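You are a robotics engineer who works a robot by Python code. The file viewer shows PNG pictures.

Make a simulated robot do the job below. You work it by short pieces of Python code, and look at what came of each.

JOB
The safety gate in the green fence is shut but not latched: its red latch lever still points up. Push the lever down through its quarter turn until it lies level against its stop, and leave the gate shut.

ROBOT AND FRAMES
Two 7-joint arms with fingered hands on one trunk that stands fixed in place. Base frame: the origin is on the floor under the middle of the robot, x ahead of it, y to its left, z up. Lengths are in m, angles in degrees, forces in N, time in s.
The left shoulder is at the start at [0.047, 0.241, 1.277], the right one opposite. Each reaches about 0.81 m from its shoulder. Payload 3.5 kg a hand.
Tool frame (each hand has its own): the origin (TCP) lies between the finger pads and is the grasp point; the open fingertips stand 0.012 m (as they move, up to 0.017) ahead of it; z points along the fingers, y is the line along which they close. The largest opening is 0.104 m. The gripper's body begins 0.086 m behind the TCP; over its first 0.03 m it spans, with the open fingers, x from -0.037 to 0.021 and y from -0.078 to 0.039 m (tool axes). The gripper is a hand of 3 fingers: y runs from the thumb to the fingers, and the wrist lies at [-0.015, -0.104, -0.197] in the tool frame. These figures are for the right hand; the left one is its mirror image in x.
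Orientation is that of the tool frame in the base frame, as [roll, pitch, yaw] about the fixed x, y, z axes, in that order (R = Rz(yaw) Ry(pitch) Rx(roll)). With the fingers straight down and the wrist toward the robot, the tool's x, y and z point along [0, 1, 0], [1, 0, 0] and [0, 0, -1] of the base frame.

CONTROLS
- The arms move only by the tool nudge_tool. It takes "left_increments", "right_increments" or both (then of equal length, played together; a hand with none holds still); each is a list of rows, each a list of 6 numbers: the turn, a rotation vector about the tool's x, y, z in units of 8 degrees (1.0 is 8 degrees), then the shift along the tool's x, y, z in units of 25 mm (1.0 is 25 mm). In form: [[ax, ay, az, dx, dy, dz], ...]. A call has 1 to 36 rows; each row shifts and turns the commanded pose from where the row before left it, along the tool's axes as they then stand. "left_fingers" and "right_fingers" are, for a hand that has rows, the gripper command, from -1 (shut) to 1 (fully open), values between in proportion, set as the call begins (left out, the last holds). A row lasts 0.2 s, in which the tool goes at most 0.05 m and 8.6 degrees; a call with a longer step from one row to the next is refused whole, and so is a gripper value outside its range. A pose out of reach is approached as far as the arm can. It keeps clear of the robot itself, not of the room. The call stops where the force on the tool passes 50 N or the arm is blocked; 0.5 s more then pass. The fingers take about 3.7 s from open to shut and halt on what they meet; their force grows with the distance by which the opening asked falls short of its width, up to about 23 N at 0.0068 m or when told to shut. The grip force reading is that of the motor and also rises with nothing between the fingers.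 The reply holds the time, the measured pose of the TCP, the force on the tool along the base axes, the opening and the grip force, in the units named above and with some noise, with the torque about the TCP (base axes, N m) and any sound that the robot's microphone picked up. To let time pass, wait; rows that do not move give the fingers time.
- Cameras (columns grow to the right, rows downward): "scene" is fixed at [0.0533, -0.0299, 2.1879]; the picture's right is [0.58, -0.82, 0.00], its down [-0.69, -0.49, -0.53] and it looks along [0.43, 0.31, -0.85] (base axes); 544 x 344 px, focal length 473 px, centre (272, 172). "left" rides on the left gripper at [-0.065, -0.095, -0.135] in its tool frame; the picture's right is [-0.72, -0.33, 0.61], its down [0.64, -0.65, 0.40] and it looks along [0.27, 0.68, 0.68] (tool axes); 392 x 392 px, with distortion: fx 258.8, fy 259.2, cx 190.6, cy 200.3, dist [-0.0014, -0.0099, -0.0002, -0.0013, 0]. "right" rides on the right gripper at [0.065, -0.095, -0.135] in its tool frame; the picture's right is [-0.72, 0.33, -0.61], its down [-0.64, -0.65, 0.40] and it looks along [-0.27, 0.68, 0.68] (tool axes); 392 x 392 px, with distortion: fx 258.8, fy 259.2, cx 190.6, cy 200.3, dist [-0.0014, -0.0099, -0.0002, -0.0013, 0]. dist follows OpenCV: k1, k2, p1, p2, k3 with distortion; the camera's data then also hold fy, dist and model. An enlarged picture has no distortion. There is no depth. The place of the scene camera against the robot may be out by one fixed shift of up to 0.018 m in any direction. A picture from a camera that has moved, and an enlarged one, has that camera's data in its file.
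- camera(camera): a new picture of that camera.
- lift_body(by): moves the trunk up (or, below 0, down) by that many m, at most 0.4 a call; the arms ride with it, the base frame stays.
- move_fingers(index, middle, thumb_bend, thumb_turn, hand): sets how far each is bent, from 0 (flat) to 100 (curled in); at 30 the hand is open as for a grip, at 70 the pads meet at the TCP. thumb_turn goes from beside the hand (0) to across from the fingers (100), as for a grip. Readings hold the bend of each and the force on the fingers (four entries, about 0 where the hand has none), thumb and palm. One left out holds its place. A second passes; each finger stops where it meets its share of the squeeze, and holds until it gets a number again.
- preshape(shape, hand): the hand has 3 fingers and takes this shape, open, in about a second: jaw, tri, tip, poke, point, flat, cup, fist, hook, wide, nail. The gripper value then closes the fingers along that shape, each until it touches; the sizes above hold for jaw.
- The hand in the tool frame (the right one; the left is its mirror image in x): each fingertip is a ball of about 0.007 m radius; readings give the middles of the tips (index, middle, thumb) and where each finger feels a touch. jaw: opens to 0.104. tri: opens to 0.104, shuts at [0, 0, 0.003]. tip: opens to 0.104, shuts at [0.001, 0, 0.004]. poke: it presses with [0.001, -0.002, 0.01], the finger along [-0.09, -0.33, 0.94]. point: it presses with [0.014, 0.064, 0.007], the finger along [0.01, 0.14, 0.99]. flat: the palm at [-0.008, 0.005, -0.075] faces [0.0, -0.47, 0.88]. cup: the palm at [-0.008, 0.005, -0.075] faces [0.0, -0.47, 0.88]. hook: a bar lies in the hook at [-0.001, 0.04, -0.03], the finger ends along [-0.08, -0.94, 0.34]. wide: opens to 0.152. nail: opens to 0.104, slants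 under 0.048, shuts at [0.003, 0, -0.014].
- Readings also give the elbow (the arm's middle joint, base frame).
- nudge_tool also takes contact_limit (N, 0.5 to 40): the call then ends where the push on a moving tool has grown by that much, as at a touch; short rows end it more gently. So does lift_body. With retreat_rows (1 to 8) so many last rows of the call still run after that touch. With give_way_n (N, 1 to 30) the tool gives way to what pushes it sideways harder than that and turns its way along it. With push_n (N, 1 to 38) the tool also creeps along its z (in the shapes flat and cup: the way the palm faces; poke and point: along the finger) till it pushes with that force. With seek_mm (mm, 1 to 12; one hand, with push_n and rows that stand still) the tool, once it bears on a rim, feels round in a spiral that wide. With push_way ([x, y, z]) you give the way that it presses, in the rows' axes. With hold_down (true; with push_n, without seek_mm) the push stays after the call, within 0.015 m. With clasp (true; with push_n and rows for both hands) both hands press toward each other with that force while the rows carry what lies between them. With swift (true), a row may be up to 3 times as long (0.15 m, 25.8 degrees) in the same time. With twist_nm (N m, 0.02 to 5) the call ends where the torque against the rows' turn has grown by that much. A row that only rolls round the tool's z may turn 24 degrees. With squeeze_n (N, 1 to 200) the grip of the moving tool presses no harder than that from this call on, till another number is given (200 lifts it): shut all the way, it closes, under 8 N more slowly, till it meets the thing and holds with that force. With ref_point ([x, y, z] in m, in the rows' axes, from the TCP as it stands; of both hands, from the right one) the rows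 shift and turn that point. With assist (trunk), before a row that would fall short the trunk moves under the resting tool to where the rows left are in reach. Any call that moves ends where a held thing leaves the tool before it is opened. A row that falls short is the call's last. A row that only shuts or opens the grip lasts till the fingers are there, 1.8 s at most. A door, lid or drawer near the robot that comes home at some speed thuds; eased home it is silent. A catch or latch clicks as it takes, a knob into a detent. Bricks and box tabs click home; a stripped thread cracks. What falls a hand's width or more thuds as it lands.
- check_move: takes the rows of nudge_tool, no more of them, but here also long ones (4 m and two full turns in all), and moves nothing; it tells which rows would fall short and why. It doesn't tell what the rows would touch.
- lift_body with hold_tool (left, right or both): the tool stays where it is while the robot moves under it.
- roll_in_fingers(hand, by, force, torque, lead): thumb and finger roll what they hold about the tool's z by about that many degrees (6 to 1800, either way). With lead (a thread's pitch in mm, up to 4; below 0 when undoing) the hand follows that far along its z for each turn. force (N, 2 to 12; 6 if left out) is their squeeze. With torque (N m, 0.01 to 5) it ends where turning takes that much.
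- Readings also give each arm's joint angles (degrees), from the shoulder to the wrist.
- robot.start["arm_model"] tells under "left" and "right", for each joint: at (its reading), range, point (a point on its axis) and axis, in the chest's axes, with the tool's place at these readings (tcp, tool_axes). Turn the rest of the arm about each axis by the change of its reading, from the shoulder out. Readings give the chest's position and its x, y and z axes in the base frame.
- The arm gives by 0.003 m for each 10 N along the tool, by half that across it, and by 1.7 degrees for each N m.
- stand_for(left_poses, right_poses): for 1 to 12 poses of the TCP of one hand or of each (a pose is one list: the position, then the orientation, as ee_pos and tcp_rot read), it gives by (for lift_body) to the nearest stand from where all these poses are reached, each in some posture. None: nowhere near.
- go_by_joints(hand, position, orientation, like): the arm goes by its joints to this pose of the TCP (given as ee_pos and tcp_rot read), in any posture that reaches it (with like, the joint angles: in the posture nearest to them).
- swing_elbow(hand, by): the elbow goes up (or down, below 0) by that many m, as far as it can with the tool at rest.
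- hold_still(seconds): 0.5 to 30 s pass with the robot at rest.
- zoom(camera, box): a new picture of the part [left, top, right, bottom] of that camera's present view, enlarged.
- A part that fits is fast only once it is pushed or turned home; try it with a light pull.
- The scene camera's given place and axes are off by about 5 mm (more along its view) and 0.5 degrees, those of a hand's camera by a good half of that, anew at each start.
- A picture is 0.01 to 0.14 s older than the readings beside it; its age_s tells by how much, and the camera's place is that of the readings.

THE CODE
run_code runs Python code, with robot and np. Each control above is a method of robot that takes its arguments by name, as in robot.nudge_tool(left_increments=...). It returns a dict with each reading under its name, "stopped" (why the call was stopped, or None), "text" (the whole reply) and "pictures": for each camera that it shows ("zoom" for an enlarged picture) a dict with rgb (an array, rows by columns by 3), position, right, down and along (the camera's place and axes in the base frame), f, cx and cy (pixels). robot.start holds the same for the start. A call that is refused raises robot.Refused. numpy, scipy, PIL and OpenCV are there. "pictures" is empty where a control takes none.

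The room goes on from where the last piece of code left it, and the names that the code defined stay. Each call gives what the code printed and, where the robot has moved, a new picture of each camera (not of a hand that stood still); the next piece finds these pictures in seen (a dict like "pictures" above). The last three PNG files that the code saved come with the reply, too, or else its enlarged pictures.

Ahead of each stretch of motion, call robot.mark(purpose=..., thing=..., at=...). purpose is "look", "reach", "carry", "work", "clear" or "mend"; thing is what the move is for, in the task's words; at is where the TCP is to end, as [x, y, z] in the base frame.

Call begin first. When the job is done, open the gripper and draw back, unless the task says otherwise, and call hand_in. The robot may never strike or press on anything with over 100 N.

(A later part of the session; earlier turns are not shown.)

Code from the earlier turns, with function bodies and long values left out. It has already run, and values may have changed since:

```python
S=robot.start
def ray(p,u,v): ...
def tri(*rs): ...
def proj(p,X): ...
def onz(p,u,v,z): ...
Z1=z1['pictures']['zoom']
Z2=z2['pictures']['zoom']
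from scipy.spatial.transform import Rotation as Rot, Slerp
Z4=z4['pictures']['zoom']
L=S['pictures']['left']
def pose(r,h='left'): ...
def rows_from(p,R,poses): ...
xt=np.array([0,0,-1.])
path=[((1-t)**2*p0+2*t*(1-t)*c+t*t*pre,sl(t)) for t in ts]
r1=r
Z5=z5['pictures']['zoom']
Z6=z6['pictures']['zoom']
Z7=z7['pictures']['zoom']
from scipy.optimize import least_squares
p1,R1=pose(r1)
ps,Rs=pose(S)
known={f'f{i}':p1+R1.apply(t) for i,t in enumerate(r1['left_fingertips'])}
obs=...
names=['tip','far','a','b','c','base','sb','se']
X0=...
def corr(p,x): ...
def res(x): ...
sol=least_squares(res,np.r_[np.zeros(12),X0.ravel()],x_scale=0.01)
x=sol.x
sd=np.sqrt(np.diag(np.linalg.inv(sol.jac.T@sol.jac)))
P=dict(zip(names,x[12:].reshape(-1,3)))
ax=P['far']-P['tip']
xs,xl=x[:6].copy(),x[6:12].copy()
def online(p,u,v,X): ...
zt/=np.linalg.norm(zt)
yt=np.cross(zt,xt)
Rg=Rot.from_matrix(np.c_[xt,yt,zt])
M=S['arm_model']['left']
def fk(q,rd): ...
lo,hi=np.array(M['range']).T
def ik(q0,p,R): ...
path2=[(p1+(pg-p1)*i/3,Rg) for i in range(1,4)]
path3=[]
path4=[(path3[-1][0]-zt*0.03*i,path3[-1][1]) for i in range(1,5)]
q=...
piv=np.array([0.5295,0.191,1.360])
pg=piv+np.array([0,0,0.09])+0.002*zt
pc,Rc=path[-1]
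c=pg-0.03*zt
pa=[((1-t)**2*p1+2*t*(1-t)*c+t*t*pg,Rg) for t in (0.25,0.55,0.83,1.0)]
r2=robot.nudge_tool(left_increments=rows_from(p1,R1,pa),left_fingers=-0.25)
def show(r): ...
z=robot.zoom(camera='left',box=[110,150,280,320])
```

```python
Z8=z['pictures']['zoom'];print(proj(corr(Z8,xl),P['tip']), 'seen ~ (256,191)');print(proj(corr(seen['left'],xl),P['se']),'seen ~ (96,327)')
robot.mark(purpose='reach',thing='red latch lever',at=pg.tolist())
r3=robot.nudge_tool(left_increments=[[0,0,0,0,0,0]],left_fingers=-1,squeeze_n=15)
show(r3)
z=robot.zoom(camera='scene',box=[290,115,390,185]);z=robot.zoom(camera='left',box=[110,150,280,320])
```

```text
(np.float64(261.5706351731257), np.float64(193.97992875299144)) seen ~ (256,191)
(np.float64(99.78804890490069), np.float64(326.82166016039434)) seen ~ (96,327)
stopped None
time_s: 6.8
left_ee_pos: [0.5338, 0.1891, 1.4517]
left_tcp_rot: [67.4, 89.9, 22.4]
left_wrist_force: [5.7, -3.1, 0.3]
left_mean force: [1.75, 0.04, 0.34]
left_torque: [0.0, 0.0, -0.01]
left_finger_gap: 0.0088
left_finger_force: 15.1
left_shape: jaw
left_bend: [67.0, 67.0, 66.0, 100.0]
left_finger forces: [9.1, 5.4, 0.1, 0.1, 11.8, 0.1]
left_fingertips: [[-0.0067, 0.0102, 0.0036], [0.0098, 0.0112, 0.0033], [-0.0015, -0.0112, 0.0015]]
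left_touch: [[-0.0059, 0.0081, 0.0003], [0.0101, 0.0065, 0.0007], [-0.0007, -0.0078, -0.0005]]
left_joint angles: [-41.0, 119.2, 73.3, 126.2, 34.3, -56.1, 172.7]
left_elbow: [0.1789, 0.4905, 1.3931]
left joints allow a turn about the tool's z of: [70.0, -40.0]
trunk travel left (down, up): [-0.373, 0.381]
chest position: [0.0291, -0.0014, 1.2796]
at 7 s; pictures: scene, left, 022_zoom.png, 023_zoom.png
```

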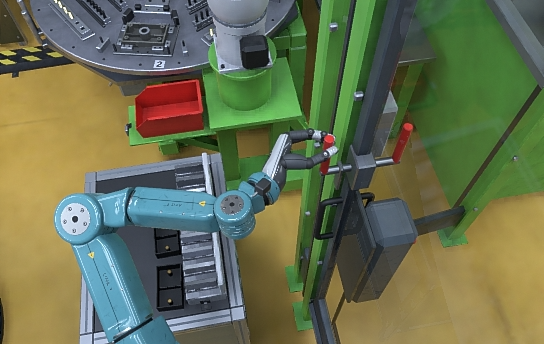

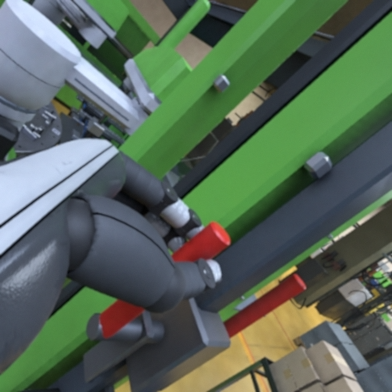

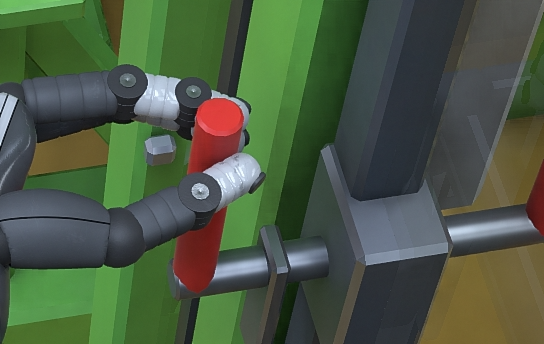

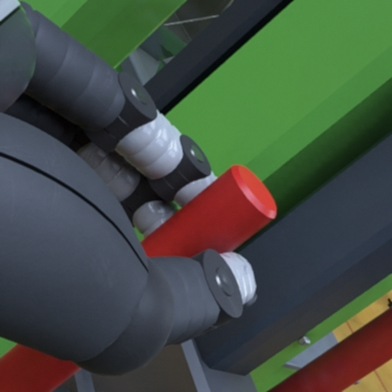

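```python
pcmd=np.array([0.5314,0.1889,1.452])
def arc(a):
    Q=Rot.from_rotvec(zt*np.radians(a));return piv+Q.apply(pcmd-piv),Q*Rg
angs=np.linspace(0,82,13)[1:]
robot.mark(purpose='work',thing='red latch lever',at=arc(90)[0].tolist())
r4=robot.nudge_tool(left_increments=rows_from(*arc(0),[arc(a) for a in angs]),contact_limit=25)
show(r4)
def state(r):
    p,R=pose(r);d=p-piv
    print('pos angle',np.degrees(np.arctan2(-d@yt,d[2])).round(1),'radius',np.hypot(d@yt,d[2]).round(4),'axial',(d@zt).round(4),'rot',(Rg.inv()*R).as_rotvec(degrees=True).round(1),'F tool',R.inv().apply(r['left_wrist_force']).round(1))
state(r4)
za=robot.zoom(camera='scene',box=[290,115,440,225]);zb=robot.zoom(camera='left',box=[60,140,312,392])
```

```text
stopped None
time_s: 12.5
left_ee_pos: [0.4688, 0.1241, 1.3715]
left_tcp_rot: [89.9, 8.3, 44.9]
left_wrist_force: [5.2, -4.4, 1.4]
left_torque: [0.02, -0.02, -0.03]
left_finger_gap: 0.008
left_finger_force: 15.4
left_shape: jaw
left_bend: [67.0, 67.0, 66.0, 100.0]
left_finger forces: [9.3, 5.8, 0.0, 0.0, 12.2, 0.0]
left_fingertips: [[-0.0056, 0.0106, 0.0038], [0.0109, 0.0112, 0.0049], [0.0006, -0.0115, 0.0022]]
left_touch: [[-0.0064, 0.0073, 0.0003], [0.0113, 0.007, 0.0016], [-0.001, -0.0077, -0.001]]
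left_joint angles: [-53.6, 118.2, 50.4, 133.6, -61.4, -60.1, 160.2]
left_elbow: [0.1927, 0.4935, 1.3489]
left joints allow a turn about the tool's z of: [170.0, -30.0]
trunk travel left (down, up): [-0.373, 0.381]
chest position: [0.0291, -0.0019, 1.2794]
pos angle 82.7 radius 0.091 axial 0.0039 rot [ 0.3 -0.4 81.7] F tool [0.4 1.5 6.8]
at 13 s; pictures: scene, left, 026_zoom.png, 027_zoom.png
```

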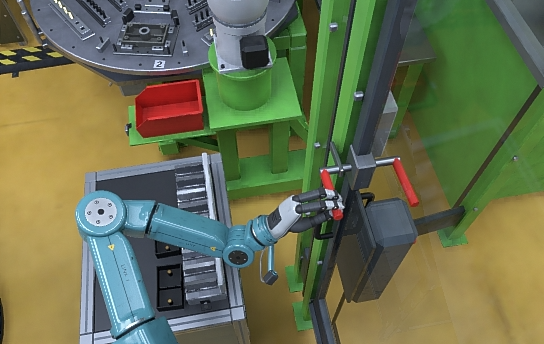

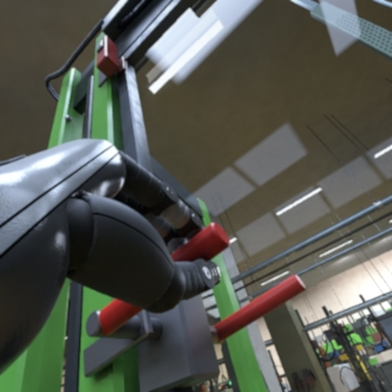

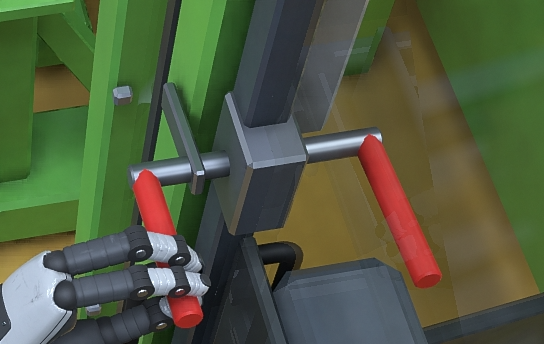

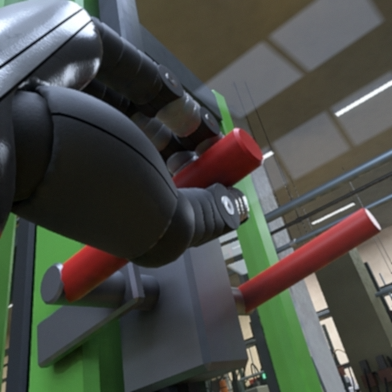

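```python
robot.mark(purpose='work',thing='red latch lever',at=arc(90)[0].tolist())
r5=robot.nudge_tool(left_increments=rows_from(*arc(82),[arc(a) for a in (85,87.5,89.5,91,92.5,94,95.5)]),contact_limit=7)
show(r5);state(r5)
za=robot.zoom(camera='scene',box=[290,115,440,225]);zb=robot.zoom(camera='left',box=[60,140,312,392])
```

```text
stopped stopped in row 6 (left hand): the force on the tool changed by as much as was asked; the commanded pose now lies on the row's line, as far along as the tool got
time_s: 14.2
left_ee_pos: [0.4682, 0.1238, 1.3601]
left_tcp_rot: [89.9, -1.7, 44.9]
left_wrist_force: [5.9, -3.9, 1.5]
left_torque: [-0.03, 0.02, 0.0]
left_finger_gap: 0.0073
left_finger_force: 15.1
left_shape: jaw
left_bend: [67.0, 67.0, 66.0, 100.0]
left_finger forces: [9.5, 5.6, 0.0, 0.0, 12.7, 0.0]
left_fingertips: [[-0.0058, 0.0114, 0.0043], [0.0109, 0.0112, 0.0049], [0.0001, -0.0113, 0.0019]]
left_touch: [[-0.0058, 0.0094, 0.0003], [0.0115, 0.0069, 0.0012], [-0.0004, -0.0072, -0.0007]]
left_joint angles: [-51.8, 118.5, 46.1, 130.2, -72.1, -59.0, 160.6]
left_elbow: [0.1923, 0.4965, 1.3488]
left joints allow a turn about the tool's z of: [160.0, -40.0]
trunk travel left (down, up): [-0.373, 0.381]
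chest position: [0.0279, -0.0019, 1.2775]
stopped in row 6 (left hand): the force on the tool changed by as much as was asked; the commanded pose now lies on the row's line, as far along as the tool got
pos angle 89.9 radius 0.0909 axial 0.0037 rot [ 0.3 -0.4 91.7] F tool [1.5 1.4 6.9]
at 14 s; pictures: scene, left, 030_zoom.png, 031_zoom.png
```

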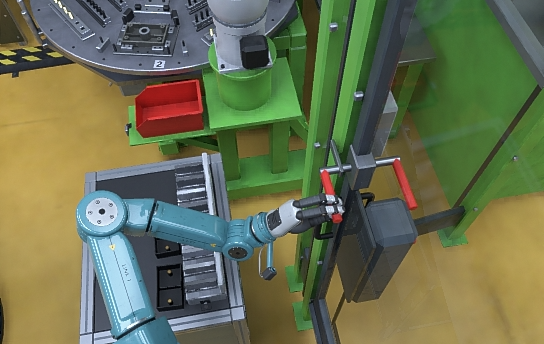

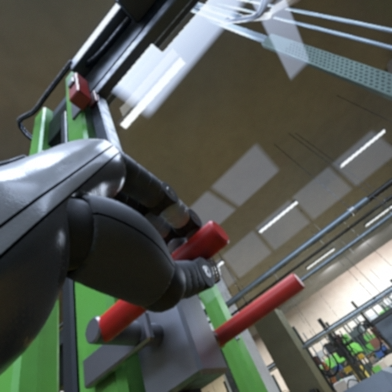

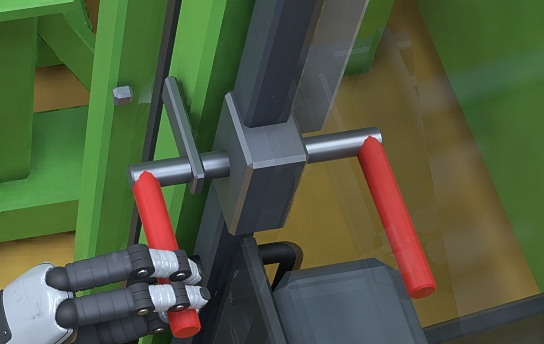

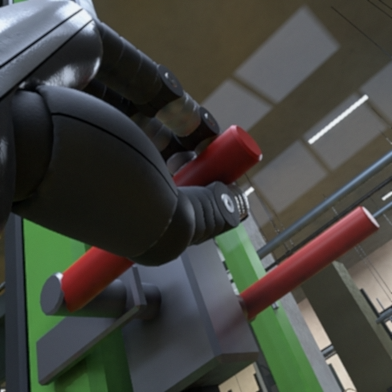

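```python
Za=za['pictures']['zoom'];Zb=zb['pictures']['zoom']
def tips(a):
    Q=Rot.from_rotvec(zt*np.radians(a));v=Q.apply([0,0,0.1143])
    return piv+v,piv+v+0.153*zt
for a in (86,88,90,92):
    print(a,[np.round(proj(corr(Za,xs),X),1) for X in tips(a)],[np.round(proj(corr(Zb,xl),X),1) for X in tips(a)])
for n,a,b in [('near',(186,331),(249,143)),('far',(424,291),(368,217)),('se',(134,178),(51,296))]:
    X,e=tri(ray(corr(Za,xs),*a),ray(corr(Zb,xl),*b));d=X-piv;print(n,X.round(4),np.round(e,4),np.degrees(np.arctan2(-d@yt,d[2])))
p5,R5=pose(r5)
out=[(p5-zt*d+yt*s,R5) for d,s in ((0.008,0),(0.028,0),(0.055,0.004),(0.08,0.012),(0.1,0.022),(0.11,0.028))]
print(robot.check_move(left_increments=rows_from(p5,R5,out))['text'])
```

```text
86 [array([189., 324.]), array([426.7, 283.9])] [array([244.8, 124. ]), array([365.9, 206.2])]
88 [array([188.4, 327.2]), array([425.2, 287.2])] [array([249.3, 130.3]), array([369.9, 211. ])]
90 [array([187.7, 330.1]), array([423.7, 290.2])] [array([253.6, 137. ]), array([373.8, 215.9])]
92 [array([186.9, 332.9]), array([422.1, 293.1])] [array([257.9, 144.3]), array([377.6, 221.1])]
near [0.4495 0.1116 1.3578] [0.001 0.001] 91.12115130424657
far [0.5586 0.0035 1.3606] [0.0021 0.0021] 89.71859659060027
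se [0.5258 0.1984 1.3579] [0.0019 0.0019] -127.97235081420338
left hand would fall short: row 5, 6 (row 5: joint 7 at its end (1 is at the shoulder); short by 0.017 m and 0.0 degrees; another posture of the arm reaches the last pose; with assist the robot looks for a place from which the rows are in reach)
left fingertips at the last pose, as now bent (base frame): [[0.405, 0.216, 1.371], [0.418, 0.227, 1.372], [0.409, 0.222, 1.348]]
at 14 s; pictures: scene
```

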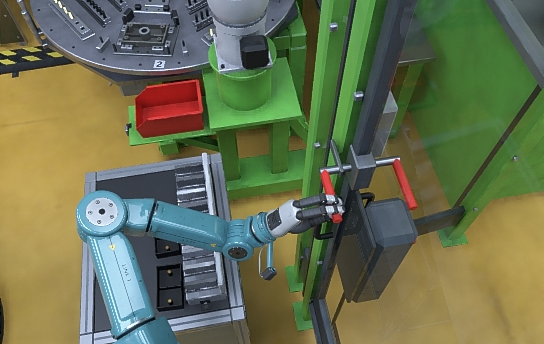

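```python
def wayout(D,Sy,up,yaw,roll):
    o=[]
    for t in (0.08,0.24,0.42,0.6,0.77,0.91,1.0):
        s=t*t
        o.append((p5-zt*D*t+yt*Sy*s+np.array([0,0,up*s]),Rot.from_euler('z',yaw*s,degrees=True)*R5*Rot.from_euler('x',roll*s,degrees=True)))
    return o
for args in [(0.13,0.06,0,0,0),(0.13,0.07,0,15,0),(0.13,0.05,-0.03,0,0),(0.13,0.05,0,0,15),(0.13,0.05,0,0,-15),(0.13,0.03,0,-10,0),(0.13,0.09,0,0,0)]:
    o=wayout(*args)
    q=np.array(r5['left_joint angles'])
    for p,R in o:q,e=ik(q,p,R)
    print(args,q.round(0),round(e,2),robot.check_move(left_increments=rows_from(p5,R5,o))['text'].split('\n')[0][:140])
```

```text
(0.13, 0.06, 0, 0, 0) [-26.  78.  31. 138. -90. -30. 172.] 26.52 left hand would fall short: row 5, 6, 7 (row 5: joint 1, 7 at its end (1 is at the shoulder); short by 0.028 m and 0.0 degrees; another post
(0.13, 0.07, 0, 15, 0) [-44.  80.  47. 139. -82. -35. 160.] 0.0 every row is in reach
(0.13, 0.05, -0.03, 0, 0) [-66.  85.  58. 138. -95. -46. 172.] 24.07 left hand would fall short: row 5, 6, 7 (row 5: joint 7 at its end (1 is at the shoulder); short by 0.025 m and 0.0 degrees; another posture
(0.13, 0.05, 0, 0, 15) [  5.  58.  28. 133. -62.  23. 150.] 0.0 left hand would fall short: row 5 (row 5: joint 1, 7 at its end (1 is at the shoulder); short by 0.027 m and 4.0 degrees; another posture of
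(0.13, 0.05, 0, 0, -15) [-26. 114.   2. 131. -90. -90. 172.] 14.56 left hand would fall short: row 5, 6, 7 (row 5: joint 7 at its end (1 is at the shoulder); short by 0.015 m and 2.0 degrees; another posture
(0.13, 0.03, 0, -10, 0) [ 14.  37.  22. 129. -47.  33. 127.] 0.0 left hand would fall short: row 4, 5, 6, 7 (row 4: joint 1, 7 at its end (1 is at the shoulder); short by 0.013 m and 1.0 degrees; another p
(0.13, 0.09, 0, 0, 0) [-11.  73.  21. 134. -90. -22. 172.] 34.88 left hand would fall short: row 4, 5, 6, 7 (row 4: joint 1, 7 at its end (1 is at the shoulder); short by 0.011 m and 0.0 degrees; another p
at 14 s; pictures: scene
```

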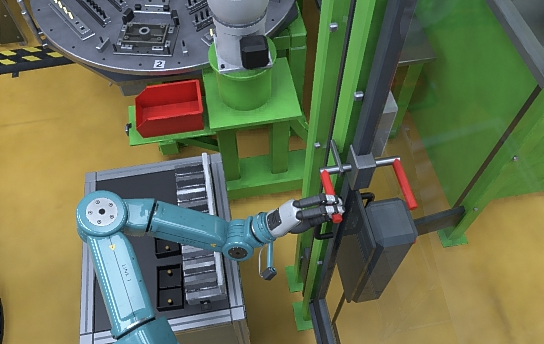

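```python
o=wayout(0.14,0.07,0,20,0)
t=robot.check_move(left_increments=rows_from(p5,R5,o))['text'];print(t)
if not t.startswith('every row'): o=wayout(0.13,0.07,0,15,0)
robot.mark(purpose='clear',thing='red latch lever',at=o[-1][0].tolist())
r6=robot.nudge_tool(left_increments=[[0]*6],left_fingers=-0.3)
print(r6['stopped'],r6['time_s'],r6['left_finger_gap'],r6['left_wrist_force'],r6['left_finger forces'],r6['left_ee_pos'])
if r6['left_finger_gap']>0.03 and max(r6['left_finger forces'])<1:
    r7=robot.nudge_tool(left_increments=rows_from(p5,R5,o),left_fingers=1)
    show(r7)
za=robot.zoom(camera='scene',box=[290,115,440,225]);zb=robot.zoom(camera='left',box=[100,200,292,392])
```

```text
every row is in reach
left fingertips at the last pose, as now bent (base frame): [[0.416, 0.267, 1.372], [0.424, 0.282, 1.372], [0.417, 0.274, 1.349]]
None 16.5 0.038 [0.3, -0.4, 0.3] [0.0, 0.0, 0.0, 0.0, 0.1, 0.0] [0.4684, 0.1239, 1.3604]
stopped None
time_s: 18.3
left_ee_pos: [0.415, 0.2747, 1.3625]
left_tcp_rot: [90.1, -2.4, 64.8]
left_wrist_force: [0.2, 0.3, -0.1]
left_torque: [-0.03, 0.02, 0.01]
left_finger_gap: 0.104
left_finger_force: 0.1
left_shape: jaw
left_bend: [30.0, 30.0, 30.0, 97.0]
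left_finger forces: [0.0, 0.1, 0.0, 0.0, 0.0, 0.0]
left_fingertips: [[-0.0062, 0.0589, 0.0032], [0.0105, 0.059, 0.0035], [0.0, -0.0585, 0.0022]]
left_joint angles: [-41.2, 74.6, 46.7, 143.0, -73.7, -31.3, 148.4]
left_elbow: [0.0179, 0.5353, 1.22]
left joints allow a turn about the tool's z of: [20.0, 0.0]
trunk travel left (down, up): [-0.371, 0.383]
chest position: [0.0275, 0.0008, 1.2778]
at 18 s; pictures: scene, left, 046_zoom.png, 047_zoom.png
```

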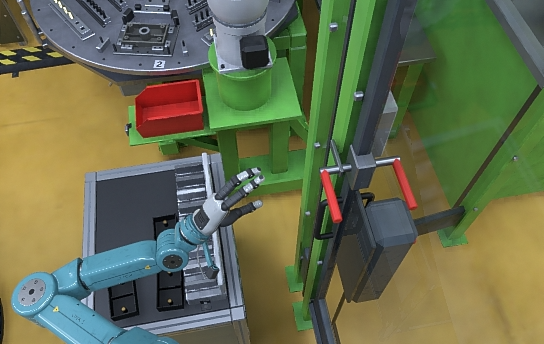

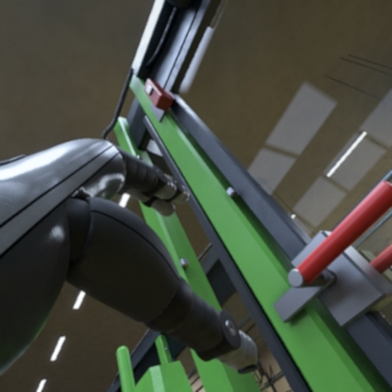

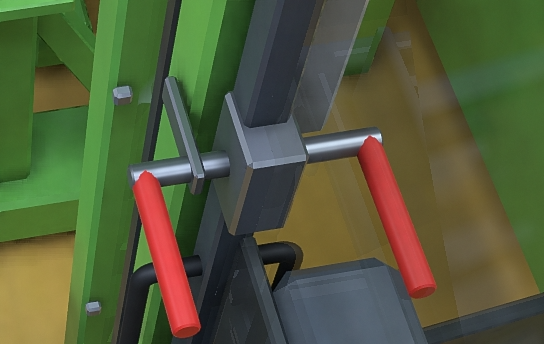

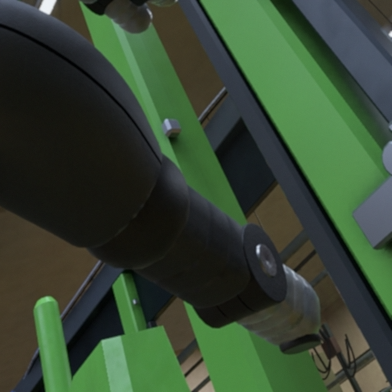

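Request:
hand_in()

```text
Handed in.
```

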